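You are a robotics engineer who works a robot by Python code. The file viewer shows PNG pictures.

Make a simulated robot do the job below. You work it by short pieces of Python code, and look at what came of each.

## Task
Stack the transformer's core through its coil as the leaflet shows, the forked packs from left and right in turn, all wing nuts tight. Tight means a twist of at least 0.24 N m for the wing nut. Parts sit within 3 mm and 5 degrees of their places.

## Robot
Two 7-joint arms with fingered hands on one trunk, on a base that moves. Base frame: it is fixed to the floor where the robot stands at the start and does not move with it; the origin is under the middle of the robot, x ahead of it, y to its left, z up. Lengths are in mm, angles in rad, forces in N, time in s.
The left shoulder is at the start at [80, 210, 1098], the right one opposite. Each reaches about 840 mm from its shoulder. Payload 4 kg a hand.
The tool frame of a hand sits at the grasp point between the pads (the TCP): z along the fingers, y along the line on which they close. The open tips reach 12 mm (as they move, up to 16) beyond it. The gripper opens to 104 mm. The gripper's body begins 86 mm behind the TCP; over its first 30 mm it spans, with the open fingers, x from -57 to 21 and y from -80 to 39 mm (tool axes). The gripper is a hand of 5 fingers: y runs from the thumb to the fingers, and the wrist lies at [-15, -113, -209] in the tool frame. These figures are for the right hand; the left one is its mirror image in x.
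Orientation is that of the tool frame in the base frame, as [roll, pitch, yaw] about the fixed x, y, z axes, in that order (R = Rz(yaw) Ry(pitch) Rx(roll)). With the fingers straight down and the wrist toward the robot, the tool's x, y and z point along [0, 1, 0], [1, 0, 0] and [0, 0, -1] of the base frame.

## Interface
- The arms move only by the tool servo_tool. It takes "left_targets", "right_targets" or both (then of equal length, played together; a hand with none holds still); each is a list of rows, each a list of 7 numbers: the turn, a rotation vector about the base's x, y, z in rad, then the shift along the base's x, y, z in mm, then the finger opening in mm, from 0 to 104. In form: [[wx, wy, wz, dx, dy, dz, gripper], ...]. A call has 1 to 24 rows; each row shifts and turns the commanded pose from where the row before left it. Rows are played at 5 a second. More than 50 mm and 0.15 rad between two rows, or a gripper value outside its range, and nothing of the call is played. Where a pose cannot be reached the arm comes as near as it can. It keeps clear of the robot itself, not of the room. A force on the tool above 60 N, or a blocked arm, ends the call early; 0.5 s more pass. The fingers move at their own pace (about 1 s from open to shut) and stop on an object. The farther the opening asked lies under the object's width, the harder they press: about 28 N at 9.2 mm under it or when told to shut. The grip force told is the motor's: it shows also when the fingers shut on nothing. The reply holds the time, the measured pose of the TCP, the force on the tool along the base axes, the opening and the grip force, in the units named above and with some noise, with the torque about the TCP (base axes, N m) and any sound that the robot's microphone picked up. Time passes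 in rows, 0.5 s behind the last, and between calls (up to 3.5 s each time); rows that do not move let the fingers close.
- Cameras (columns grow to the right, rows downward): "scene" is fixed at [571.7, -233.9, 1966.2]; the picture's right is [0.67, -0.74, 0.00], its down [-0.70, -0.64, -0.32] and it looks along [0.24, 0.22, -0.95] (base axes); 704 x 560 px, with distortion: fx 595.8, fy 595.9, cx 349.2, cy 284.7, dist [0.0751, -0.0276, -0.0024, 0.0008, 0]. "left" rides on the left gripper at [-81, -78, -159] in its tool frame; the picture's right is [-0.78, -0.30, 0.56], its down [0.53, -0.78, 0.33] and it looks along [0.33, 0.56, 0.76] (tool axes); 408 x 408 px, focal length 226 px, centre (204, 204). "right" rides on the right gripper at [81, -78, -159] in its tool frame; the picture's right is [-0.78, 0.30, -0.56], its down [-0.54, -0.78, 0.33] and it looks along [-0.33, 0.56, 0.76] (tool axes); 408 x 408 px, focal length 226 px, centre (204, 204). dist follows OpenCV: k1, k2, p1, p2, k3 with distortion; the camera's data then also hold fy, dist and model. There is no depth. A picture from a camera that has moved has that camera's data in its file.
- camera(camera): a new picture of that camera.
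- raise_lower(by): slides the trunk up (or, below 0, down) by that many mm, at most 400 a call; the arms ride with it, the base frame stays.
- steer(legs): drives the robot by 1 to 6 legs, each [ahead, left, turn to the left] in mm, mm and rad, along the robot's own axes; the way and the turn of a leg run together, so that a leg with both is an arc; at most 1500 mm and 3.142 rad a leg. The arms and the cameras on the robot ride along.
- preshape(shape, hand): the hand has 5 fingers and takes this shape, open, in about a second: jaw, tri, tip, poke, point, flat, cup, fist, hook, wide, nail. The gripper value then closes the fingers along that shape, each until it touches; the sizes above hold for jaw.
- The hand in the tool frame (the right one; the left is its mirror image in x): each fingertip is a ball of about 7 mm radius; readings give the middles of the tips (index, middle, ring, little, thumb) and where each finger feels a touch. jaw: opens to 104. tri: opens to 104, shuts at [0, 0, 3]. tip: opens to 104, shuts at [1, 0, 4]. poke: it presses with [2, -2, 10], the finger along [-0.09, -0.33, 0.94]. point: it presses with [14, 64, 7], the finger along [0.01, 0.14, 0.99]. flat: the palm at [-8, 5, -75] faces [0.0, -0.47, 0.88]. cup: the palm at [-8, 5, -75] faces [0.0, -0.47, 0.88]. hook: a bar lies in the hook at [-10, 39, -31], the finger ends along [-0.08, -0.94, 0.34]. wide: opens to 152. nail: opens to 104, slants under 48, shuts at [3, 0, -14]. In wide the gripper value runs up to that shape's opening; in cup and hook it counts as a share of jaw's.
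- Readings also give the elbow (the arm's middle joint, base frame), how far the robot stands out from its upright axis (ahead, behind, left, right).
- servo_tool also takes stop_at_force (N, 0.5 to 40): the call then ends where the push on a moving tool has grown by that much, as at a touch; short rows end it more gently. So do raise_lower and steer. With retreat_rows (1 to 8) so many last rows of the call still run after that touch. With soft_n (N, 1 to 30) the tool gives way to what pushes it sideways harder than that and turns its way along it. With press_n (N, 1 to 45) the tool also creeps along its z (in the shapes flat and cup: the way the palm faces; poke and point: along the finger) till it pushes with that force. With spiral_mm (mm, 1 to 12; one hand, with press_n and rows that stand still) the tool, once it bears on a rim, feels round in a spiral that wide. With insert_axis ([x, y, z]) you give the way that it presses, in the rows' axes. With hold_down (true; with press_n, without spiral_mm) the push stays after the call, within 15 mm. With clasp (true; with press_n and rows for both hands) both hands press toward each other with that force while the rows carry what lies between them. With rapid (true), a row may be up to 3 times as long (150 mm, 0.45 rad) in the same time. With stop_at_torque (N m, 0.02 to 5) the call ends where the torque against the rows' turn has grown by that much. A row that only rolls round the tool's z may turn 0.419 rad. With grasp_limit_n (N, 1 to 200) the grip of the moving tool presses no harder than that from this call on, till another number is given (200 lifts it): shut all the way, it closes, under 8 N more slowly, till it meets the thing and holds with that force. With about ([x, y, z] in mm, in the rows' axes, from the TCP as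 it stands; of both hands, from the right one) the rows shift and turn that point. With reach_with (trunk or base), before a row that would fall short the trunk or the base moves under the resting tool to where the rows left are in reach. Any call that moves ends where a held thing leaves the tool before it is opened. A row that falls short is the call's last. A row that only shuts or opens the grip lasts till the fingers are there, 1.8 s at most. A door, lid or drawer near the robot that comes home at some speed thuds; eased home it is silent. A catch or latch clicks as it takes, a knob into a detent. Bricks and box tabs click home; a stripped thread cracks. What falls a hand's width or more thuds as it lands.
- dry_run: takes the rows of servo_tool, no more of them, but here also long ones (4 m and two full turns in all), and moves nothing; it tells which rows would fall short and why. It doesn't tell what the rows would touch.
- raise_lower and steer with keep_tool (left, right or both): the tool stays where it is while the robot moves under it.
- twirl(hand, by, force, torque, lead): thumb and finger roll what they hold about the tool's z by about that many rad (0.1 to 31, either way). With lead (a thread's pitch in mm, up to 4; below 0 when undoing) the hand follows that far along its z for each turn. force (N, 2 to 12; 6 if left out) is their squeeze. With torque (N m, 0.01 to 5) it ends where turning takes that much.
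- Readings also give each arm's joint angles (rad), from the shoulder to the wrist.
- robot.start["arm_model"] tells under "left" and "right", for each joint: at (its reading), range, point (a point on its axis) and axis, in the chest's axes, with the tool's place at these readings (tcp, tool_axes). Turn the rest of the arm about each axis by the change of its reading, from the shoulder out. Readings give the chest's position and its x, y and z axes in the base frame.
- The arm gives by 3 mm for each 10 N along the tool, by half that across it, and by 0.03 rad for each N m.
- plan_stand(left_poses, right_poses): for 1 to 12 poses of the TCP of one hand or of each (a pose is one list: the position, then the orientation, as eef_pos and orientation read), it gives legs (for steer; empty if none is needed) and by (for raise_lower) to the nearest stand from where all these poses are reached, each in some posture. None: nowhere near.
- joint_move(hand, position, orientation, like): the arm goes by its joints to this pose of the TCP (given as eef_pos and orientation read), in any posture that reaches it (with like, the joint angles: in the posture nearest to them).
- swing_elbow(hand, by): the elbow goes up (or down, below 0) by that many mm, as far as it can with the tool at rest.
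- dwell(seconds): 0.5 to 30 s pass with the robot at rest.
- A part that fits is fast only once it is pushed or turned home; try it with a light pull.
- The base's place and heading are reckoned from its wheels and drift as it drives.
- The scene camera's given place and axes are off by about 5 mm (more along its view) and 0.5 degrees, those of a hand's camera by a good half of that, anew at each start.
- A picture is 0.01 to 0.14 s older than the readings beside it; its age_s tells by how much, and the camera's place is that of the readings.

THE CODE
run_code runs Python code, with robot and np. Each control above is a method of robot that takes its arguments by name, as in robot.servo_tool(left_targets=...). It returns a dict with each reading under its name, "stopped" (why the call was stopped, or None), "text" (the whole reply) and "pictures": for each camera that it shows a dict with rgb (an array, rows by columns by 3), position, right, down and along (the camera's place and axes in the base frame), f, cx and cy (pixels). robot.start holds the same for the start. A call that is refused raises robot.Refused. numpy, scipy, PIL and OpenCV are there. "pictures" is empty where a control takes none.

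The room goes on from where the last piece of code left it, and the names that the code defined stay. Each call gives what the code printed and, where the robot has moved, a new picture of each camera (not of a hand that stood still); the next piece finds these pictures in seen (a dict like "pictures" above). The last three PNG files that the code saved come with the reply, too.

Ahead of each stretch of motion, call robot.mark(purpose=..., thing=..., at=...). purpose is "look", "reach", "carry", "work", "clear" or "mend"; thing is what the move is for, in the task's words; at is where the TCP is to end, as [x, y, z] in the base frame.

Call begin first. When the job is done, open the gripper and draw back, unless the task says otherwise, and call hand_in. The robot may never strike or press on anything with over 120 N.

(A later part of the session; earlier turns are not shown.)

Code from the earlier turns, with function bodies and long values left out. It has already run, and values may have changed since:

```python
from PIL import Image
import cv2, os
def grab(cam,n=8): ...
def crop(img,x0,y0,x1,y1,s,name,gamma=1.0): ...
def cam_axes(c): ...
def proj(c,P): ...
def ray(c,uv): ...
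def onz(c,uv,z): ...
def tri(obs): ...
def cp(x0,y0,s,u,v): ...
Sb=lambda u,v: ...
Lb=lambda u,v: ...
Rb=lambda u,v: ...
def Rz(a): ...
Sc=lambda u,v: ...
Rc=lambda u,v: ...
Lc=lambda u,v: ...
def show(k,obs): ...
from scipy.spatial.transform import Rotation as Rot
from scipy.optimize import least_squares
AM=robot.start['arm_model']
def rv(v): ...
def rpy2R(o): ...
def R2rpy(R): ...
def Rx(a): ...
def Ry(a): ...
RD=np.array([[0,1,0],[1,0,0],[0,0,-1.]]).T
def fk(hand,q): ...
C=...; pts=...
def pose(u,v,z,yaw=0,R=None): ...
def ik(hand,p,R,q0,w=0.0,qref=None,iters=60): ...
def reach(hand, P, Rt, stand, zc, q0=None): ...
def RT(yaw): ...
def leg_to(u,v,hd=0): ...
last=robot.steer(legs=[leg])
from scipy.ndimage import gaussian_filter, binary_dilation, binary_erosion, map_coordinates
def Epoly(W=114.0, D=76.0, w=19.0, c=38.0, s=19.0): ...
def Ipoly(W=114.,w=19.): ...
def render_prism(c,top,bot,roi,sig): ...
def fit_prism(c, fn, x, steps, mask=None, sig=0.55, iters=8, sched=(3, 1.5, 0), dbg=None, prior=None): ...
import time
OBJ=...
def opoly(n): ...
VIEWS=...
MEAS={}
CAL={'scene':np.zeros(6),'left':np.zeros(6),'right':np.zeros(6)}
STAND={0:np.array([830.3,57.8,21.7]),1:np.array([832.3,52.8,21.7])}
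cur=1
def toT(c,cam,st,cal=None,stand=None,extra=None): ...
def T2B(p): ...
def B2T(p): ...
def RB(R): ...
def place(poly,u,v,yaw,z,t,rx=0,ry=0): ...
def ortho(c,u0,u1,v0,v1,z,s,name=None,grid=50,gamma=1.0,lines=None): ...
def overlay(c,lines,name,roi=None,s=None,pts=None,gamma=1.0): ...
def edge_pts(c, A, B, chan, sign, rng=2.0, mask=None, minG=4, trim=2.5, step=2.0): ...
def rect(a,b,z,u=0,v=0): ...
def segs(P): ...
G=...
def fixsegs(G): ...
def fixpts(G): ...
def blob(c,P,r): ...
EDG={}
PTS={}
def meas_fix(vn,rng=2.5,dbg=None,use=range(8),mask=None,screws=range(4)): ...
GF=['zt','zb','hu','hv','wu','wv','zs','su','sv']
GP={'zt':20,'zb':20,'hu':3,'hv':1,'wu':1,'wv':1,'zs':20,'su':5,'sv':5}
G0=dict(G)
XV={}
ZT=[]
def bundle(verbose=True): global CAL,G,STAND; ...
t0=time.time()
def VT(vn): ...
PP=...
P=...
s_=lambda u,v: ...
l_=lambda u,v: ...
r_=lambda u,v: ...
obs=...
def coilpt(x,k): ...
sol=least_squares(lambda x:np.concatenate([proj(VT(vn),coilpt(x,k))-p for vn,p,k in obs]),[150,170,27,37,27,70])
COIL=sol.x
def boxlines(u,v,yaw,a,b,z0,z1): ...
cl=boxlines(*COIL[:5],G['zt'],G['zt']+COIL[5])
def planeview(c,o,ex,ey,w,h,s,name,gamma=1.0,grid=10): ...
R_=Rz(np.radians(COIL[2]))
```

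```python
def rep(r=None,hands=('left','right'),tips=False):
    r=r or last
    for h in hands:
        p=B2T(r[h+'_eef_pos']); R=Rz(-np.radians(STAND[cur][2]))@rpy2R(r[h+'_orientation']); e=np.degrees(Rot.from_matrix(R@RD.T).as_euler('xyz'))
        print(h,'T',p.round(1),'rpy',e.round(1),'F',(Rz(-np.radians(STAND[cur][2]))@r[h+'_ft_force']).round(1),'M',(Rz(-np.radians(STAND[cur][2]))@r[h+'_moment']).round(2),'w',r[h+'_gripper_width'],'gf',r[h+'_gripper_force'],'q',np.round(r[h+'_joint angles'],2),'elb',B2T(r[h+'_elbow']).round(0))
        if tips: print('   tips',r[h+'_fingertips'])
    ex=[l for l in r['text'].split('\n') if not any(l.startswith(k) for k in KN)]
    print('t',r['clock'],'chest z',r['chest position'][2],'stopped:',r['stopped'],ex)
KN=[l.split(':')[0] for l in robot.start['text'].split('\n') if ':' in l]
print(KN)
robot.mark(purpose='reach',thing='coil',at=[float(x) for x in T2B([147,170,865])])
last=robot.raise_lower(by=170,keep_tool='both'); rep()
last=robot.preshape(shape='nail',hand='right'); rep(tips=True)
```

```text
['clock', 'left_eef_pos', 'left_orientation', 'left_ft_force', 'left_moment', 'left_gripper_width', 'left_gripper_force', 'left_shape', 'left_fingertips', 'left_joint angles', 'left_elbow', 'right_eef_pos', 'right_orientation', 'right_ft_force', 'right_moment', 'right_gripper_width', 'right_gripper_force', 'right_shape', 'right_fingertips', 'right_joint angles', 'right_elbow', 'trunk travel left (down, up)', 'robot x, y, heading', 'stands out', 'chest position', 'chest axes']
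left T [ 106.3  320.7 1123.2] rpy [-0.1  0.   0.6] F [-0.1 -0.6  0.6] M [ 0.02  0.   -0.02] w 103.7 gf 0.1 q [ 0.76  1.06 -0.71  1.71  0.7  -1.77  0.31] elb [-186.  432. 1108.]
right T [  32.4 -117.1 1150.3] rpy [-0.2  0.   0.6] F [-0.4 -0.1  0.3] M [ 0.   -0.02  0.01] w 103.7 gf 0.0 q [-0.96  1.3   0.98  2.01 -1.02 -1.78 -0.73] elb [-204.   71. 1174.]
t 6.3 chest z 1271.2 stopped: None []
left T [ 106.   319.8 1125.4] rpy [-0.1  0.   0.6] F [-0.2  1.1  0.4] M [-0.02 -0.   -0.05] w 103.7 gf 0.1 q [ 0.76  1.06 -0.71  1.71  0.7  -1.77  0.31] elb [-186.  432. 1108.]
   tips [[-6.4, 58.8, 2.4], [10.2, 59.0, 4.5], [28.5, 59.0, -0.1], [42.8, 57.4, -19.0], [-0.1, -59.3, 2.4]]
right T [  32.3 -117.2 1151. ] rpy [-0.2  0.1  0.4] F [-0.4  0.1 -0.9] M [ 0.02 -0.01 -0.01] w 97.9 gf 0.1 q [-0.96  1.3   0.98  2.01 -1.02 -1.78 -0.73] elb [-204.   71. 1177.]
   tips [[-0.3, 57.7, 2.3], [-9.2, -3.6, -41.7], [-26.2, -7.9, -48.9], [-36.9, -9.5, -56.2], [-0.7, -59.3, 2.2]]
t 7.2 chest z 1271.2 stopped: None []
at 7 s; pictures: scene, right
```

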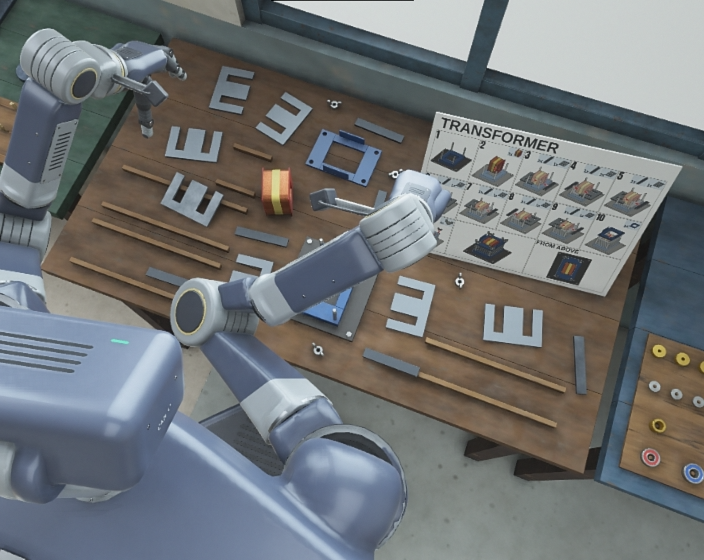

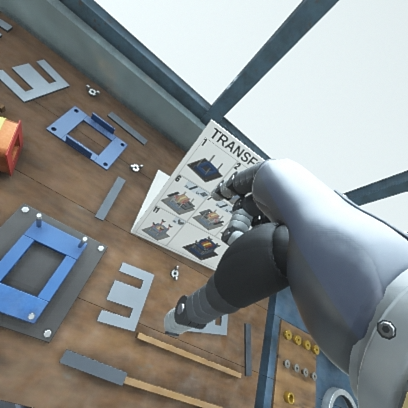

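```python
ps=[robot.camera(camera='left') for i in range(6)]
print(ps[0].keys(), ps[0]['text'])
print(np.array([np.r_[p['pictures']['left']['position'],p['pictures']['left']['along']] for p in ps]))
def grab(cam,n=6):
    ims=[];P=[]
    for i in range(n):
        p=robot.camera(camera=cam)['pictures'][cam]; ims.append(p['rgb'].astype(np.float32)); P.append(p)
    q=dict(p); q['rgb']=np.mean(ims,0)
    for k in('position','right','down','along'): q[k]=np.mean([np.asarray(p[k],float) for p in P],0)
    return q
def now(h,r=None):
    r=r or last
    return B2T(r[h+'_eef_pos']),Rz(-np.radians(STAND[cur][2]))@rpy2R(r[h+'_orientation'])
GRIP={'left':104.,'right':104.}
def dense(p0,R0,g0,wps,vmax,wmax,rnd):
    P=[np.array(p0,float)];Rs=[R0];Gs=[g0]
    for p,R,g in wps: P.append(np.array(p,float)); Rs.append(Rs[-1] if R is None else R); Gs.append(Gs[-1] if g is None else g)
    n=len(P)-1; pts=[]
    def at(i,t):
        w=Rot.from_matrix(Rs[i+1]@Rs[i].T).as_rotvec(); return P[i]+(P[i+1]-P[i])*t, rv(w*t)@Rs[i], Gs[i]+(Gs[i+1]-Gs[i])*t
    L=[max(np.linalg.norm(P[i+1]-P[i]),1e-6) for i in range(n)]
    cut=[0]+[min(rnd,0.45*L[i],0.45*L[i+1]) for i in range(n-1)]+[0]
    for i in range(n):
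        a,b=cut[i]/L[i],1-cut[i+1]/L[i]
        pts+=[at(i,t) for t in np.linspace(a,b,30)]
        if i<n-1:
            A,B=at(i,b),at(i+1,cut[i+1]/L[i+1]); wa=Rot.from_matrix(A[1]@Rs[i+1].T).as_rotvec(); wb=Rot.from_matrix(B[1]@Rs[i+1].T).as_rotvec()
            for t in np.linspace(0,1,14)[1:-1]:
                c0,c1,c2=(1-t)**2,2*t*(1-t),t*t
                pts.append((c0*A[0]+c1*P[i+1]+c2*B[0],rv(c0*wa+c2*wb)@Rs[i+1],c0*A[2]+c1*Gs[i+1]+c2*B[2]))
    s=[0.]
    for a,b in zip(pts[:-1],pts[1:]): s.append(s[-1]+max(np.linalg.norm(b[0]-a[0])/vmax,np.linalg.norm(Rot.from_matrix(b[1]@a[1].T).as_rotvec())/wmax,1e-9))
    return pts,np.array(s)
def profile(n):
    v=np.minimum(np.minimum((np.arange(n)+1)/2.5,(n-np.arange(n))/3.2),1); return v
def mkrows(h,wps,vmax=42,wmax=0.13,rnd=45,n=None,start=None):
    p0,R0=start or now(h); pts,s=dense(p0,R0,GRIP[h],wps,vmax,wmax,rnd)
    if n is None:
        n=1
        while profile(n).sum()<s[-1]: n+=1
    v=profile(n); tt=np.cumsum(v)/v.sum()*s[-1]; rows=[]; pp,RR=p0,R0; Z=Rz(np.radians(STAND[cur][2]))
    for t in tt:
        i=min(np.searchsorted(s,t),len(s)-1); i=max(i,1); f=np.clip((t-s[i-1])/(s[i]-s[i-1]),0,1); a,b=pts[i-1],pts[i]
        p=a[0]+(b[0]-a[0])*f; R=rv(f*Rot.from_matrix(b[1]@a[1].T).as_rotvec())@a[1]; g=a[2]+(b[2]-a[2])*f
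        rows.append([float(x) for x in np.r_[Z@Rot.from_matrix(R@RR.T).as_rotvec(),Z@(p-pp),np.clip(g,0,152)]]); pp,RR=p,R
    return rows
def play(rows,quiet=False,**kw):
    global last
    n=len(next(iter(rows.values()))); k=int(np.ceil(n/24)); m=int(np.ceil(n/k))
    for i in range(0,n,m):
        last=robot.servo_tool(**{h+'_targets':r[i:i+m] for h,r in rows.items()},**kw)
        for h,r in rows.items(): GRIP[h]=r[i:i+m][-1][6]
        if last['stopped']: break
    if not quiet: rep(hands=list(rows))
    return last
def plan(left=None,right=None,**kw):
    W={h:w for h,w in (('left',left),('right',right)) if w}
    n=max(len(mkrows(h,w,**kw)) for h,w in W.items())
    return {h:mkrows(h,w,n=n,**kw) for h,w in W.items()}
def dry(rows):
    n=len(next(iter(rows.values()))); k=int(np.ceil(n/24)); out={}
    for h,r in rows.items():
        rr=[]
        for i in range(0,n,k):
            R=np.eye(3)
            for x in r[i:i+k]: R=rv(x[:3])@R
            rr.append([float(v) for v in np.r_[Rot.from_matrix(R).as_rotvec(),np.sum([x[3:6] for x in r[i:i+k]],0),r[i:i+k][-1][6]]])
        out[h+'_targets']=rr
    t=robot.dry_run(**out)['text']; print(n,'rows; dry:',t); return t
def go(left=None,right=None,opt={},quiet=False,**kw): return play(plan(left,right,**kw),quiet=quiet,**opt)
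def mark(purpose,thing,P): robot.mark(purpose=purpose,thing=thing,at=[round(float(x),1) for x in T2B(P)])
def RT(yaw): return Rz(np.radians(yaw))@RD
for n in OBJ: print(n,np.round(OBJ[n],1))
dry(plan(left=[([147,165,950],RT(21.6),None),([147,165,865],None,None)],right=[([-40,-230,930],RT(45),40)]))
dry(plan(right=[([40,-60,930],RT(90),40),([48,-38,835],RT(90),40)]))
dry(plan(right=[([40,-60,930],RT(-90),40),([48,-38,835],RT(-90),40)]))
dry(plan(right=[([40,60,930],RT(90),40),([48,38,835],RT(90),40)]))
dry(plan(left=[([40,-60,930],RT(-90),40),([48,-38,835],RT(-90),40)]))
```

```text
dict_keys(['stopped', 'text', 'taken', 'pictures']) taken
[[ 773.8     288.7    1285.2       0.3893    0.5166   -0.7626]
 [ 773.8     288.7    1285.2       0.3893    0.5166   -0.7626]
 [ 773.8     288.7    1285.2       0.3893    0.5166   -0.7626]
 [ 773.8     288.7    1285.2       0.3893    0.5166   -0.7626]
 [ 773.8     288.7    1285.2       0.3893    0.5166   -0.7626]
 [ 773.8     288.7    1285.2       0.3893    0.5166   -0.7626]]
Ea [357.  414.8 -81.6]
Eb [327.8 201.3  76.5]
Ec [167.4 388.6  13.8]
Ee [-45.3 120.   96.4]
Ef [  25.3 -206.8   95. ]
Eg [  19.3 -380.    13.3]
I1 [ 55.1 172.4   6.3]
I2 [-96.4 302.6   1.6]
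I3 [383.2  28.9  -3.8]
I4 [188.9 -34.   94.5]
I6 [  25.9 -512.7  106.2]
10 rows; dry: every row is in reach
left fingertips at the last pose, as now bent (base frame): [[956.0, 297.0, 862.0], [945.0, 310.0, 861.0], [934.0, 324.0, 865.0], [922.0, 332.0, 884.0], [866.0, 222.0, 863.0]]
right fingertips at the last pose, as now bent (base frame): [[904.0, -121.0, 927.0], [887.0, -182.0, 976.0], [901.0, -191.0, 984.0], [910.0, -196.0, 990.0], [857.0, -229.0, 927.0]]
16 rows; dry: every row is in reach
right fingertips at the last pose, as now bent (base frame): [[871.0, 91.0, 832.0], [902.0, 37.0, 881.0], [918.0, 40.0, 889.0], [929.0, 43.0, 895.0], [914.0, -19.0, 832.0]]
16 rows; dry: every row is in reach
right fingertips at the last pose, as now bent (base frame): [[914.0, -17.0, 832.0], [882.0, 38.0, 880.0], [866.0, 35.0, 888.0], [856.0, 31.0, 894.0], [870.0, 93.0, 831.0]]
16 rows; dry: every row is in reach
right fingertips at the last pose, as now bent (base frame): [[843.0, 162.0, 833.0], [874.0, 107.0, 881.0], [890.0, 110.0, 889.0], [901.0, 113.0, 895.0], [886.0, 52.0, 832.0]]
16 rows; dry: every row is in reach
left fingertips at the last pose, as now bent (base frame): [[907.0, -19.0, 832.0], [924.0, -13.0, 831.0], [940.0, -8.0, 835.0], [953.0, 0.0, 854.0], [870.0, 92.0, 832.0]]
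at 10 s; pictures: scene
```

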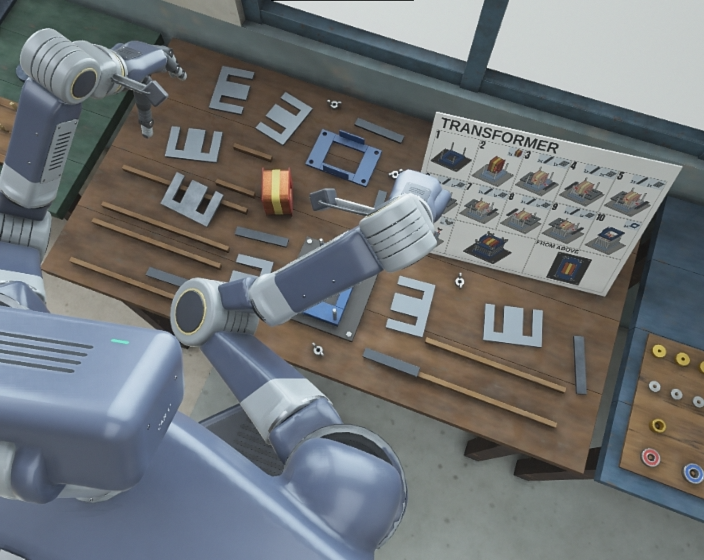

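```python
cg=np.array([COIL[0],COIL[1],0])+Rz(np.radians(21.6))@[0,-6,0]
rows=plan(left=[(cg+[0,0,925],RT(21.6),96)],right=[([-40,-220,960],RT(50),29)])
dry(rows)
mark('reach','coil',cg+[0,0,868])
play(rows); rep(tips=True)
```

```text
9 rows; dry: every row is in reach
left fingertips at the last pose, as now bent (base frame): [[958.0, 298.0, 922.0], [947.0, 311.0, 921.0], [936.0, 324.0, 925.0], [924.0, 333.0, 944.0], [868.0, 222.0, 923.0]]
right fingertips at the last pose, as now bent (base frame): [[895.0, -110.0, 957.0], [884.0, -172.0, 1006.0], [898.0, -180.0, 1014.0], [908.0, -184.0, 1020.0], [858.0, -222.0, 957.0]]
left T [148.9 162.6 926.2] rpy [-0.2 -0.1 21.4] F [ 1.  -0.2 -0.2] M [ 0.01  0.01 -0.03] w 93.0 gf 0.1 q [ 0.34  0.76 -1.01  1.42  0.08 -1.49  1.02] elb [-178.  333. 1040.]
right T [ -41.6 -222.4  959.4] rpy [-0.1 -0.  50. ] F [ 0.   0.1 -0.1] M [ 0.01 -0.02  0.  ] w 30.0 gf 0.0 q [-0.45  1.41  1.87  1.95 -0.87 -1.84 -2.4 ] elb [ -98.  -27. 1226.]
t 14.7 chest z 1270.9 stopped: None ["left joints allow a turn about the tool's z of: [2.443, -1.745]", "right joints allow a turn about the tool's z of: [1.222, -0.873]"]
left T [148.9 162.6 926.2] rpy [-0.2 -0.1 21.4] F [ 1.  -0.2 -0.2] M [ 0.01  0.01 -0.03] w 93.0 gf 0.1 q [ 0.34  0.76 -1.01  1.42  0.08 -1.49  1.02] elb [-178.  333. 1040.]
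   tips [[-6.4, 54.7, 3.7], [10.8, 55.8, 4.2], [27.0, 55.8, 0.0], [42.5, 54.3, -17.5], [0.7, -55.4, 1.8]]
right T [ -41.6 -222.4  959.4] rpy [-0.1 -0.  50. ] F [ 0.   0.1 -0.1] M [ 0.01 -0.02  0.  ] w 30.0 gf 0.0 q [-0.45  1.41  1.87  1.95 -0.87 -1.84 -2.4 ] elb [ -98.  -27. 1226.]
   tips [[2.4, 23.0, -14.6], [-9.7, -4.0, -47.3], [-25.1, -6.1, -55.2], [-35.8, -7.0, -61.3], [2.5, -23.0, -14.8]]
t 14.7 chest z 1270.9 stopped: None ["left joints allow a turn about the tool's z of: [2.443, -1.745]", "right joints allow a turn about the tool's z of: [1.222, -0.873]"]
at 15 s; pictures: scene, right, left
```

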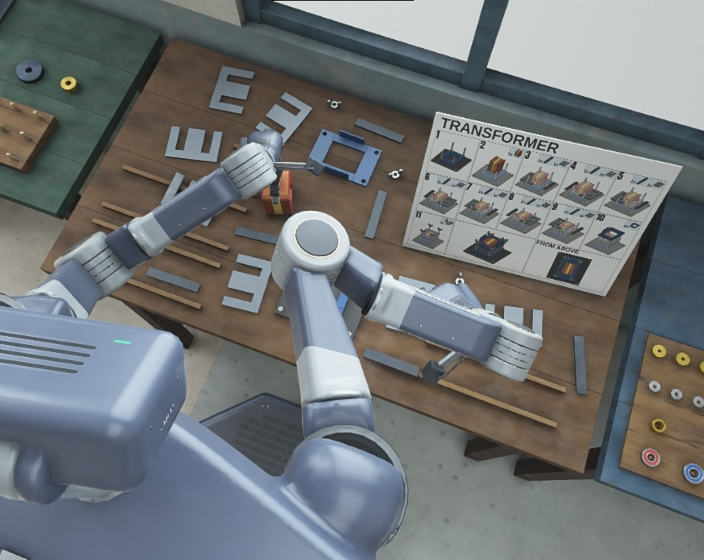

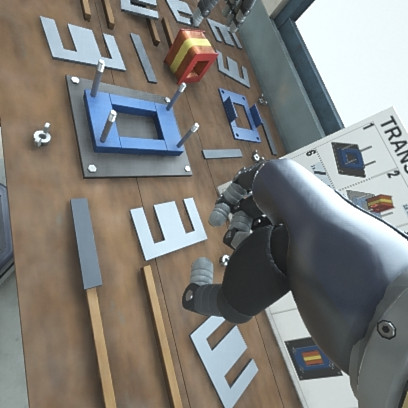

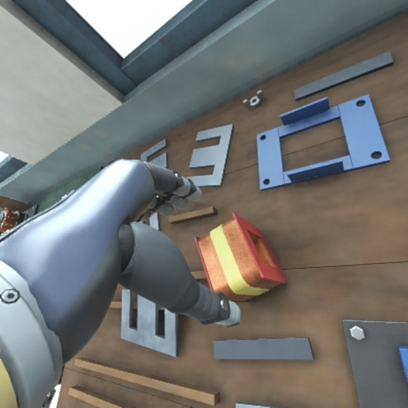

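```python
L2=grab('left'); R2=grab('right')
crop(R2['rgb'],160,140,330,340,6,'a.png',0.7)
crop(L2['rgb'],130,140,300,350,6,'b.png',0.7)
for h,c in (('left',L2),('right',R2)):
    R=rpy2R(last[h+'_orientation']); print(h,(R.T@(c['position']-last[h+'_eef_pos'])).round(2),(cam_axes(c)@R).round(4))
def chest(r=None):
    r=r or last; Z=Rz(-np.radians(STAND[cur][2])); return B2T(r['chest position']),Z@np.array(r['chest axes']).T
def swivel(h,P,Rt,q0,ch=None,n=60,d=0.08):
    c,C=ch or chest(); p=C.T@(np.array(P)-c); R=C.T@Rt; out=[]; lo,hi=np.array(AM[h]['range']).T
    q0=ik(h,p,R,q0)[0]
    for sgn in(-1,1):
        q=q0.copy(); prev=None; seq=[]
        for i in range(n):
            pc,Rc_,pts,axs=fk(h,q); J=np.vstack([np.cross(axs,pc-pts).T/300,axs.T]); nv=np.linalg.svd(J)[2][-1]
            nv=nv*sgn*np.sign(nv[2]) if prev is None else nv*np.sign(nv@prev); prev=nv; qn=q+nv*d*2
            if (qn<lo).any() or (qn>hi).any(): break
            q,ep,er,pts=ik(h,p,R,qn,iters=5); seq.append((q,C@pts[3]+c))
        out=seq[::-1]+[(q0,C@fk(h,q0)[2][3]+c)] if sgn<0 else out+seq
    return out
for q,e in swivel('right',*now('right'),last['right_joint angles'])[::2]: print(q.round(2),e.round(0))
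```

```text
left [ -81.38  -77.38 -159.08] [[-0.7754 -0.2981  0.5567]
 [ 0.5362 -0.7765  0.331 ]
 [ 0.3337  0.5551  0.7619]]
right [  80.68  -78.41 -158.91] [[-0.777   0.2942 -0.5566]
 [-0.5338 -0.7766  0.3346]
 [-0.3338  0.5571  0.7604]]
[-0.51  1.25  1.76  1.97 -0.71 -1.97 -2.27] [-111.  -18. 1174.]
[-0.47  1.42  1.86  1.97 -0.88 -1.85 -2.4 ] [ -93.  -24. 1226.]
[-0.41  1.59  1.98  1.97 -1.02 -1.7  -2.51] [ -81.  -41. 1280.]
[-0.32  1.75  2.11  1.97 -1.15 -1.53 -2.59] [ -76.  -67. 1331.]
[-0.21  1.9   2.26  1.97 -1.26 -1.36 -2.66] [ -78. -102. 1376.]
[-0.08  2.03  2.43  1.97 -1.36 -1.2  -2.71] [ -87. -143. 1411.]
at 15 s; pictures: a.png, b.png
```

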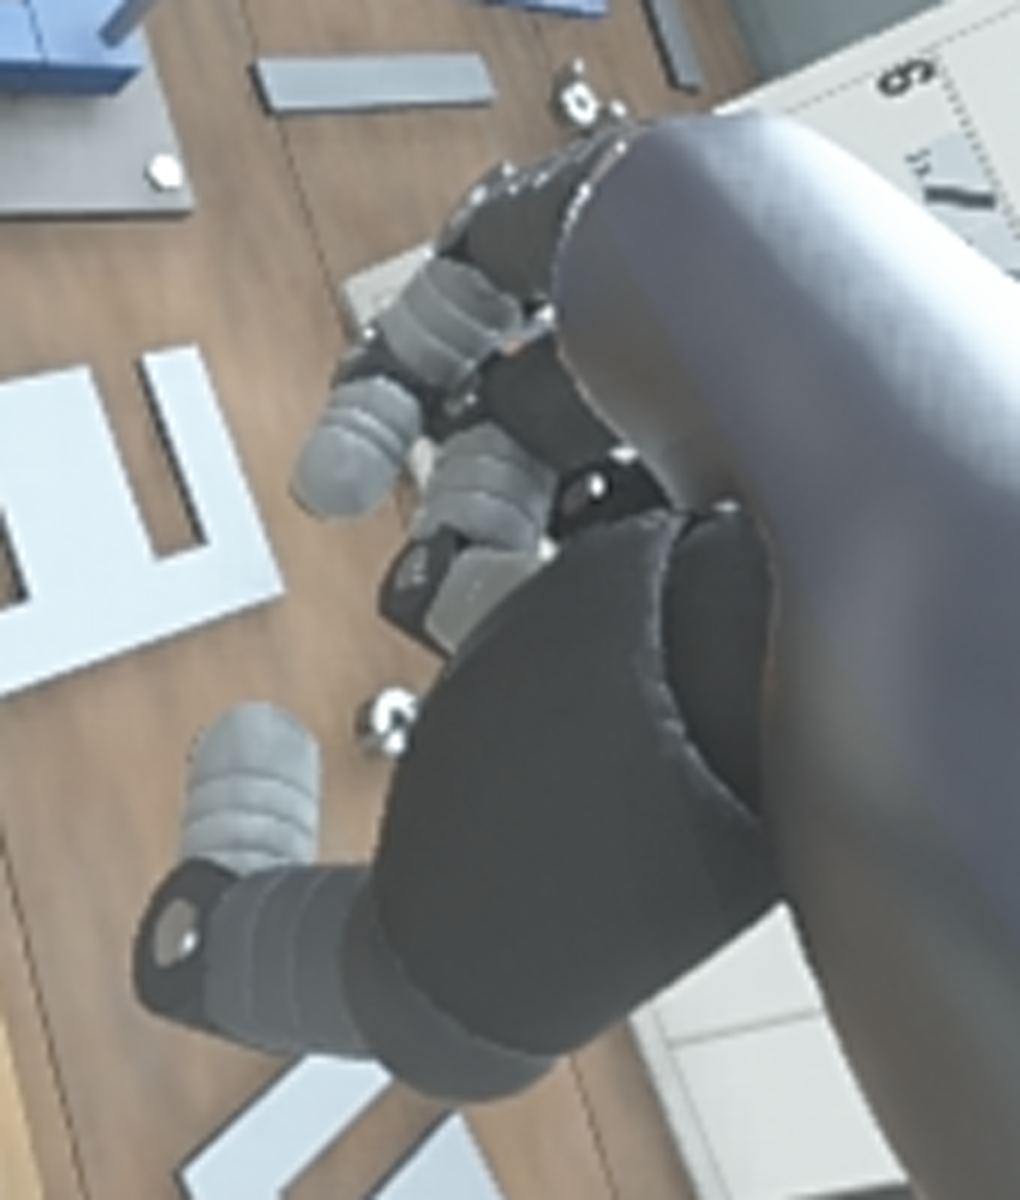

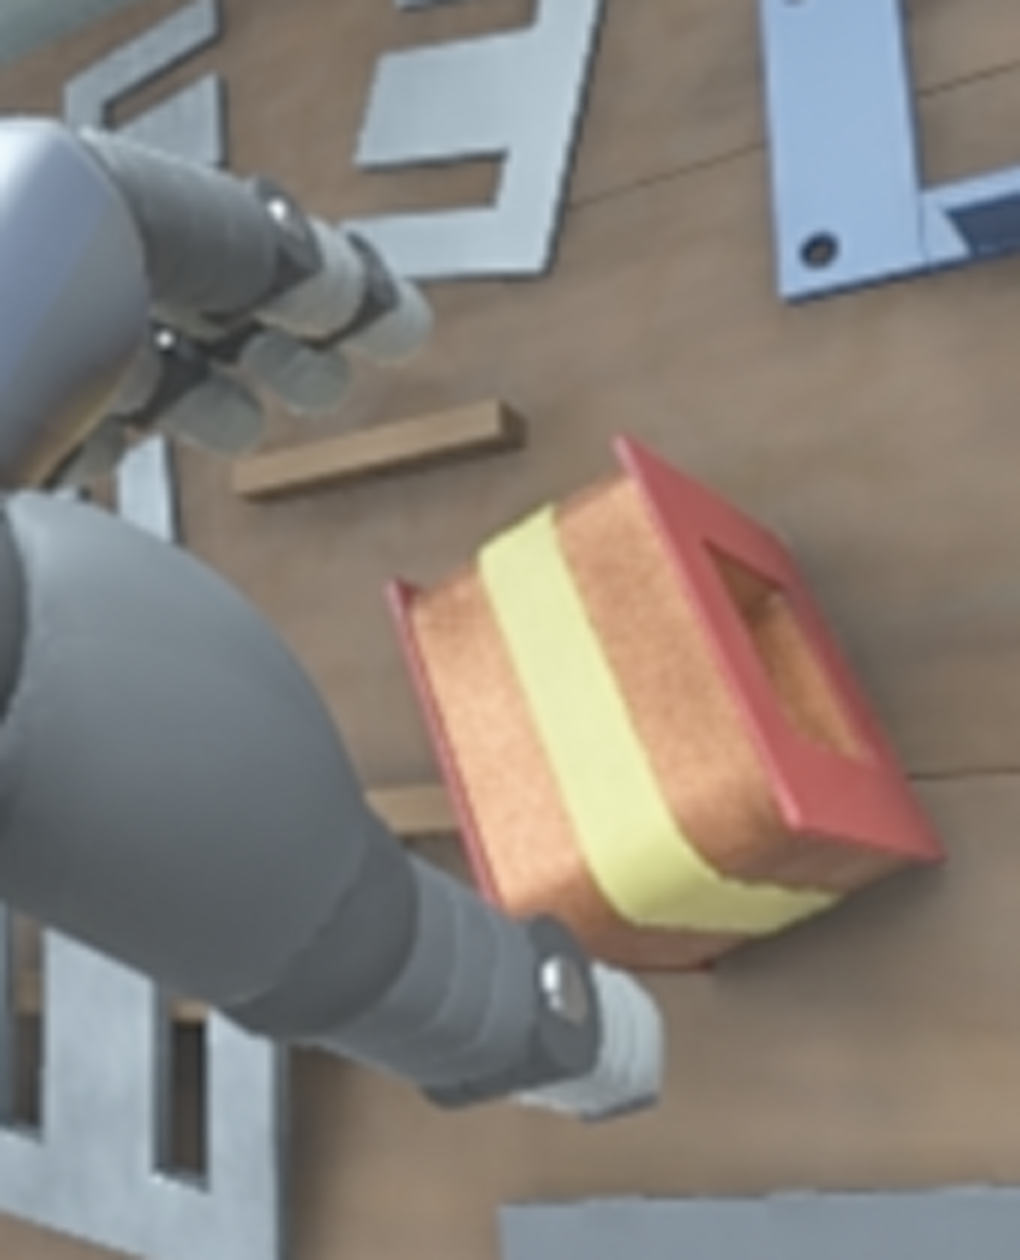

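```python
for h in('left','right'):
    c=robot.start['pictures'][h]; R=rpy2R(robot.start[h+'_orientation']); print(h,(R.T@(c['position']-robot.start[h+'_eef_pos'])).round(2),(cam_axes(c)@R).round(4).ravel())
    c=last['pictures'][h]; R=rpy2R(last[h+'_orientation']); print(h,(R.T@(c['position']-last[h+'_eef_pos'])).round(2),(cam_axes(c)@R).round(4).ravel())
def toolcam(c,h):
    sx=1 if h=='right' else -1
    ax=np.array([[-0.7765,0.2950*sx,-0.5567*sx],[-0.5350*sx,-0.7765,0.3330],[-0.3335*sx,0.5560,0.7612]])
    q=dict(c); q['position']=np.array([81.*sx,-78,-159]); q['right'],q['down'],q['along']=ax
    k=CAL[h]; R=cam_axes(q); q['position']=q['position']+R.T@k[:3]; q['right'],q['down'],q['along']=rv(np.radians(k[3:]))@R
    return q
a=planeview(toolcam(R2,'right'),[2.5,0,-40],[0,1,0],[0,0,-1],160,130,7,None,0.7)
for t in last['right_fingertips']:
    p=proj(toolcam(R2,'right'),t); P=np.array(t); d=P-toolcam(R2,'right')['position']; Q=toolcam(R2,'right')['position']+d*(2.5-81)/d[0]
    cv2.circle(a,(int((Q[1]+80)*7),int((65+Q[2]+40)*7)),49,(255,0,0),1)
Image.fromarray(a).save('a.png')
c,C=chest(); P,Rt=now('right')
for q0 in ([0.6,1.0,0.5,1.8,-0.8,-1.3,0.3],[1.0,0.8,0.3,1.9,-1.5,-1.3,0.8],[0.2,0.6,1.0,1.9,0.2,-1.3,-0.8]):
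    q,ep,er,pts_=ik('right',C.T@(P-c),C.T@Rt,q0,w=0.3); print(q.round(2),round(ep,1),(C@pts_[3]+c).round(0))
for q,e in swivel('right',P,Rt,q)[::2]: print(q.round(2),e.round(0))
```

```text
left [ -79.31  -76.9  -159.95] [-0.7771 -0.2963  0.5553  0.5348 -0.776   0.3344  0.3318  0.5569  0.7615]
Traceback (most recent call last):
  File "code19", line 4, in <module>
    c=last['pictures'][h]; R=rpy2R(last[h+'_orientation']); print(h,(R.T@(c['position']-last[h+'_eef_pos'])).round(2),(cam_axes(c)@R).round(4).ravel())
      ~~~~~~~~~~~~~~~~^^^
KeyError: 'left'
at 15 s; pictures: none, as the robot has not moved
```

```python
for h in('left','right'):
    for c,r in ((robot.start['pictures'][h],robot.start),(L2 if h=='left' else R2,last)):
        R=rpy2R(r[h+'_orientation']); print(h,(R.T@(c['position']-r[h+'_eef_pos'])).round(2),(cam_axes(c)@R).round(4).ravel())
def toolcam(c,h):
    sx=1 if h=='right' else -1
    ax=np.array([[-0.7765,0.2955*sx,-0.5563*sx],[-0.5350*sx,-0.7765,0.3335],[-0.3333*sx,0.5563,0.7612]])
    q=dict(c); q['position']=np.array([80.5*sx,-77.8,-159.2]); q['right'],q['down'],q['along']=ax
    k=CAL[h]; R=cam_axes(q); q['position']=q['position']+R.T@k[:3]; q['right'],q['down'],q['along']=rv(np.radians(k[3:]))@R
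    return q
tc=toolcam(R2,'right')
a=planeview(tc,[2.5,0,-40],[0,1,0],[0,0,-1],160,130,7,None,0.7)
for t in last['right_fingertips']:
    d=np.array(t)-tc['position']; Q=tc['position']+d*(2.5-tc['position'][0])/d[0]
    cv2.circle(a,(int((Q[1]+80)*7),int((65+Q[2]+40)*7)),49,(255,0,0),1)
Image.fromarray(a).save('a.png')
c,C=chest(); P,Rt=now('right')
for q0 in ([0.6,1.0,0.5,1.8,-0.8,-1.3,0.3],[1.0,0.8,0.3,1.9,-1.5,-1.3,0.8],[0.2,0.6,1.0,1.9,0.2,-1.3,-0.8]):
    q,ep,er,pts_=ik('right',C.T@(P-c),C.T@Rt,q0,w=0.3); print(q.round(2),round(ep,1),(C@pts_[3]+c).round(0))
for q,e in swivel('right',P,Rt,q)[::2]: print(q.round(2),e.round(0))
```

```text
left [ -79.31  -76.9  -159.95] [-0.7771 -0.2963  0.5553  0.5348 -0.776   0.3344  0.3318  0.5569  0.7615]
left [ -81.38  -77.38 -159.08] [-0.7754 -0.2981  0.5567  0.5362 -0.7765  0.331   0.3337  0.5551  0.7619]
right [  80.08  -77.77 -159.63] [-0.7767  0.2946 -0.5567 -0.5339 -0.7769  0.3338 -0.3342  0.5564  0.7607]
right [  80.68  -78.41 -158.91] [-0.777   0.2942 -0.5566 -0.5338 -0.7766  0.3346 -0.3338  0.5571  0.7604]
[ 1.15  0.33 -0.72  1.97  0.87 -1.85 -0.89] 0.0 [-327. -258.  978.]
[ 0.09  2.16  2.57  2.27 -1.19 -1.14  3.  ] 52.7 [-107. -188. 1447.]
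[ 1.15  0.33 -0.72  1.97  0.87 -1.85 -0.89] 0.0 [-327. -258.  978.]
[ 1.2   1.98 -2.36  1.97  2.85 -0.22 -1.38] [-261. -435. 1397.]
[ 1.24  1.94 -2.31  1.97  2.61 -0.24 -1.17] [-270. -443. 1386.]
[ 1.28  1.89 -2.25  1.97  2.38 -0.28 -0.98] [-281. -452. 1372.]
[ 1.34  1.82 -2.18  1.97  2.15 -0.35 -0.8 ] [-295. -462. 1351.]
[ 1.4   1.72 -2.08  1.97  1.94 -0.46 -0.66] [-313. -473. 1319.]
[ 1.47  1.58 -1.97  1.97  1.76 -0.61 -0.57] [-335. -479. 1275.]
[ 1.54  1.41 -1.86  1.97  1.61 -0.79 -0.54] [-354. -476. 1222.]
[ 1.58  1.22 -1.74  1.97  1.49 -0.98 -0.54] [-368. -461. 1166.]
[ 1.6   1.03 -1.62  1.97  1.38 -1.17 -0.57] [-375. -435. 1112.]
[ 1.6   0.84 -1.49  1.97  1.26 -1.36 -0.62] [-374. -399. 1064.]
[ 1.56  0.66 -1.34  1.97  1.15 -1.53 -0.69] [-365. -358. 1026.]
[ 1.47  0.51 -1.16  1.97  1.04 -1.67 -0.76] [-352. -317. 1000.]
[ 1.33  0.4  -0.95  1.97  0.95 -1.77 -0.83] [-339. -283.  985.]
[ 1.15  0.33 -0.72  1.97  0.87 -1.85 -0.89] [-327. -258.  978.]
[ 0.96  0.29 -0.49  1.97  0.81 -1.9  -0.94] [-318. -238.  974.]
[ 0.76  0.27 -0.26  1.97  0.76 -1.94 -0.98] [-309. -222.  972.]
[ 0.55  0.26 -0.02  1.97  0.71 -1.98 -1.02] [-301. -207.  971.]
at 15 s; pictures: a.png
```

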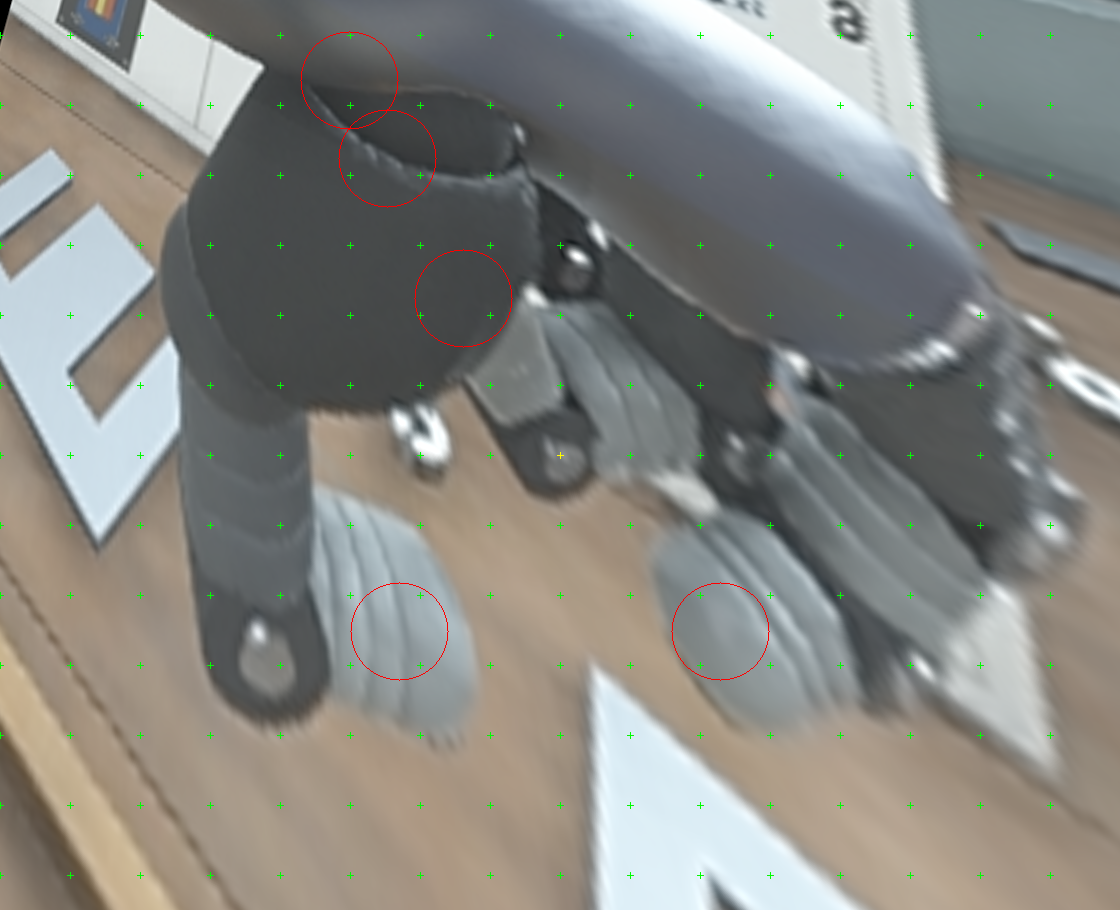

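```python
def jpath(h,qa,qb,n=11):
    c,C=chest()
    for t in np.linspace(0,1,n):
        q=np.array(qa)+(np.array(qb)-np.array(qa))*t; p,R,pts_,_=fk(h,q); Rw=C@R; pw=C@p+c
        print(round(t,1),'tcp',pw.round(0),'z',Rw[:,2].round(2),'wrist',(C@pts_[5]+c).round(0),'elb',(C@pts_[3]+c).round(0),'cam',(pw+Rw@[81*(1 if h=='right' else -1),-78,-159]).round(0))
c,C=chest()
Pp=np.array([-40,-220,960.]); Rp=RT(50)
q,ep,er,pts_=ik('right',C.T@(Pp-c),C.T@Rp,[1.47,0.51,-1.16,1.97,1.04,-1.67,-0.76]); print(q.round(2))
jpath('right',last['right_joint angles'],q)
# would a lower hand let the elbow swing through the bottom?
for P_,y_ in (([-40,-220,900],50),([-20,-220,880],20),([0,-200,880],0)):
    print(P_,y_); sw=swivel('right',P_,RT(y_),last['right_joint angles']); print(sw[0][0].round(2),sw[0][1].round(0),sw[-1][0].round(2),sw[-1][1].round(0),len(sw))
```

```text
[ 1.46  0.51 -1.16  1.97  1.04 -1.66 -0.75]
0.0 tcp [ -40. -226.  955.] z [-0.    0.01 -1.  ] wrist [-101. -324. 1163.] elb [ -90.  -30. 1223.] cam [-152. -235. 1114.]
0.1 tcp [  -9. -357. 1013.] z [ 0.12 -0.26 -0.96] wrist [-122. -377. 1222.] elb [ -73.  -82. 1191.] cam [-138. -294. 1146.]
0.2 tcp [  -4. -454. 1092.] z [ 0.19 -0.5  -0.85] wrist [-144. -403. 1279.] elb [ -70. -137. 1159.] cam [-133. -340. 1184.]
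0.3 tcp [  -5. -507. 1170.] z [ 0.23 -0.68 -0.7 ] wrist [-158. -408. 1324.] elb [ -81. -192. 1129.] cam [-130. -367. 1221.]
0.4 tcp [   3. -521. 1226.] z [ 0.27 -0.78 -0.57] wrist [-159. -399. 1352.] elb [-104. -242. 1102.] cam [-125. -375. 1246.]
0.5 tcp [  21. -507. 1244.] z [ 0.32 -0.81 -0.49] wrist [-149. -385. 1360.] elb [-139. -283. 1077.] cam [-116. -369. 1252.]
0.6 tcp [  42. -476. 1220.] z [ 0.37 -0.77 -0.52] wrist [-132. -373. 1347.] elb [-181. -314. 1056.] cam [-108. -353. 1237.]
0.7 tcp [  52. -433. 1161.] z [ 0.38 -0.68 -0.63] wrist [-115. -362. 1316.] elb [-227. -332. 1038.] cam [-107. -331. 1206.]
0.8 tcp [  41. -377. 1083.] z [ 0.33 -0.52 -0.79] wrist [-103. -352. 1271.] elb [-272. -338. 1023.] cam [-116. -301. 1170.]
0.9 tcp [   8. -306. 1009.] z [ 0.19 -0.29 -0.94] wrist [ -99. -338. 1220.] elb [-315. -333. 1011.] cam [-132. -266. 1138.]
1.0 tcp [ -40. -220.  960.] z [ 0. -0. -1.] wrist [-101. -317. 1169.] elb [-350. -318. 1001.] cam [-152. -228. 1119.]
[-40, -220, 900] 50
[ 1.14  1.79 -2.45  1.87  2.84 -0.13 -1.49] [-236. -447. 1344.] [-0.07  1.81  2.49  1.87 -1.19 -1.21 -2.79] [ -62. -145. 1353.] 66
[-20, -220, 880] 20
[-1.77  0.04  2.2   1.95  0.4  -1.44 -0.74] [-370. -156.  968.] [-0.22  1.73  2.53  1.95 -0.68 -1.1  -2.55] [ -64. -101. 1329.] 24
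[0, -200, 880] 0
[-1.78  0.13  2.03  1.98  0.05 -1.29 -0.29] [-378. -133.  971.] [-0.45  1.73  2.55  1.98 -0.35 -0.87 -2.29] [ -90.  -39. 1331.] 21
at 15 s; pictures: none, as the robot has not moved
```

```python
def jmove(h,P,Rt,like):
    global last
    last=robot.joint_move(hand=h,position=[float(x) for x in T2B(P)],orientation=[float(x) for x in R2rpy(RB(Rt))],like=[float(x) for x in like]); rep(hands=[h])
mark('clear','fixture',[-40,-220,960])
try: jmove('right',[-40,-220,960],RT(50),q)
except robot.Refused as e: print('refused',e)
```

```text
right T [ -40.8 -219.8  958.4] rpy [ 0.1 -0.2 49.9] F [ 0.3 -0.3  0. ] M [-0.01  0.01 -0.01] w 29.8 gf 0.1 q [ 1.49  0.55 -1.21  1.94  1.08 -1.61 -0.74] elb [-359. -329. 1008.]
t 22.6 chest z 1270.4 stopped: None []
at 23 s; pictures: scene
```

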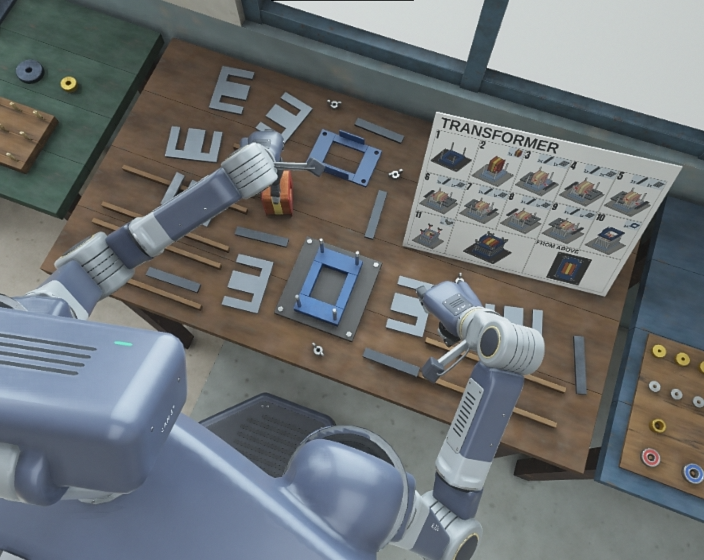

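```python
R3=grab('right'); L3=grab('left')
print(L2['position'],L3['position'])
def handmask(h,kind):
    m=np.zeros((408,408),np.uint8)
    poly={'open':[(408,408),(408,225),(345,200),(285,155),(262,156),(235,168),(205,180),(204,200),(225,212),(248,225),(215,262),(205,283),(178,292),(162,318),(166,338),(200,338),(240,314),(287,300),(295,335),(325,375),(345,408)],
          'nail':[(408,408),(408,225),(345,200),(285,155),(262,156),(238,166),(218,190),(206,216),(212,229),(222,228),(220,243),(228,254),(220,280),(215,257),(196,253),(188,280),(180,292),(182,312),(215,319),(240,326),(262,314),(287,294),(295,335),(325,375),(345,408)]}[kind]
    cv2.fillPoly(m,[np.array(poly,np.int32)],1); m=m>0
    return m if h=='right' else m[:,::-1].copy()
def addview(vn,c,cam,names,mask=None,fix=None,dbg=None,screws=range(4),t_free=False):
    VIEWS[vn]=(c,cam,cur if cam!='scene' else 0,names); XV[vn]=np.zeros(6); ct=VT(vn)
    for n in names:
        f=lambda x:place(opoly(n),x[0],x[1],x[2],x[3],x[4])
        x,e=fit_prism(ct,f,list(OBJ[n])+[G['zt'],G['t']],[.5,.5,.5,0,0],sched=(1.5,0),mask=mask)
        x,e=fit_prism(ct,f,x,[.4,.4,.4,1.5,0.7 if t_free else 0],sched=(0,),prior=[50,50,50,3,3],mask=mask)
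        MEAS[vn,n]=proj(ct,f(x)[0]); print(vn,n,(x-np.r_[OBJ[n],G['zt'],0]).round(2),round(e,1))
    if fix is not None:
        meas_fix(vn,use=fix,mask=mask,screws=screws,dbg=dbg)
addview('L3',L3,'left',['I1','I3'],mask=handmask('left','open'),fix=[],screws=[2],t_free=True)
addview('R3',R3,'right',['Ef','Ee','Eg','I1','I4'],mask=handmask('right','nail'),fix=range(8),dbg='a.png',t_free=True)
bundle()
overlay(VT('L3'),boxlines(*COIL[:5],G['zt'],G['zt']+COIL[5]),'b.png'); overlay(VT('R3'),boxlines(*COIL[:5],G['zt'],G['zt']+COIL[5]),'c.png')
```

```text
[ 910.7  150.  1085.4] [ 911.5  149.8 1084.3]
L3 I1 [ 2.66 -0.23 -0.12 -1.59  2.51] 3.7
L3 I3 [ 0.02  0.53 -0.06 -0.49  4.7 ] 3.6
R3 Ef [-0.62 -3.45 -0.11 -4.37  5.78] 9.4
R3 Ee [-1.21 -3.25 -0.04 -2.14  4.47] 9.5
R3 Eg [-1.06 -4.53 -0.08 -2.94  5.34] 9.6
R3 I1 [-1.75 -4.36  0.12 -1.14  4.23] 6.3
R3 I4 [-2.78 -4.5  -0.31 -0.35  4.45] 6.1
scene [ 5.76 -5.65  2.5   0.33  0.13  0.3 ] +- [2.17 2.1  1.92 0.09 0.1  0.12]
left [ 2.22  0.04 -2.33  0.46  0.11  0.18] +- [1.18 1.14 1.54 0.1  0.08 0.1 ]
right [ 1.75 -0.88  2.62 -0.12  0.21 -0.03] +- [1.16 1.02 1.47 0.09 0.08 0.1 ]
stand 0 [832.72  57.8   21.98] [1.01 1.11 0.14]
stand 1 [835.59  54.99  21.81] [0.78 0.83 0.14]
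{'zt': (np.float64(805.19), np.float64(1.78)), 'zb': (np.float64(829.38), np.float64(1.78)), 'hu': (np.float64(71.68), np.float64(0.16)), 'hv': (np.float64(47.06), np.float64(0.15)), 'wu': (np.float64(37.85), np.float64(0.15)), 'wv': (np.float64(28.43), np.float64(0.14)), 'zs': (np.float64(815.84), np.float64(1.8)), 'su': (np.float64(78.53), np.float64(0.17)), 'sv': (np.float64(73.68), np.float64(0.17))}
bad {('L3', 'p2'): 1.77}
at 23 s; pictures: a.png, b.png, c.png
```

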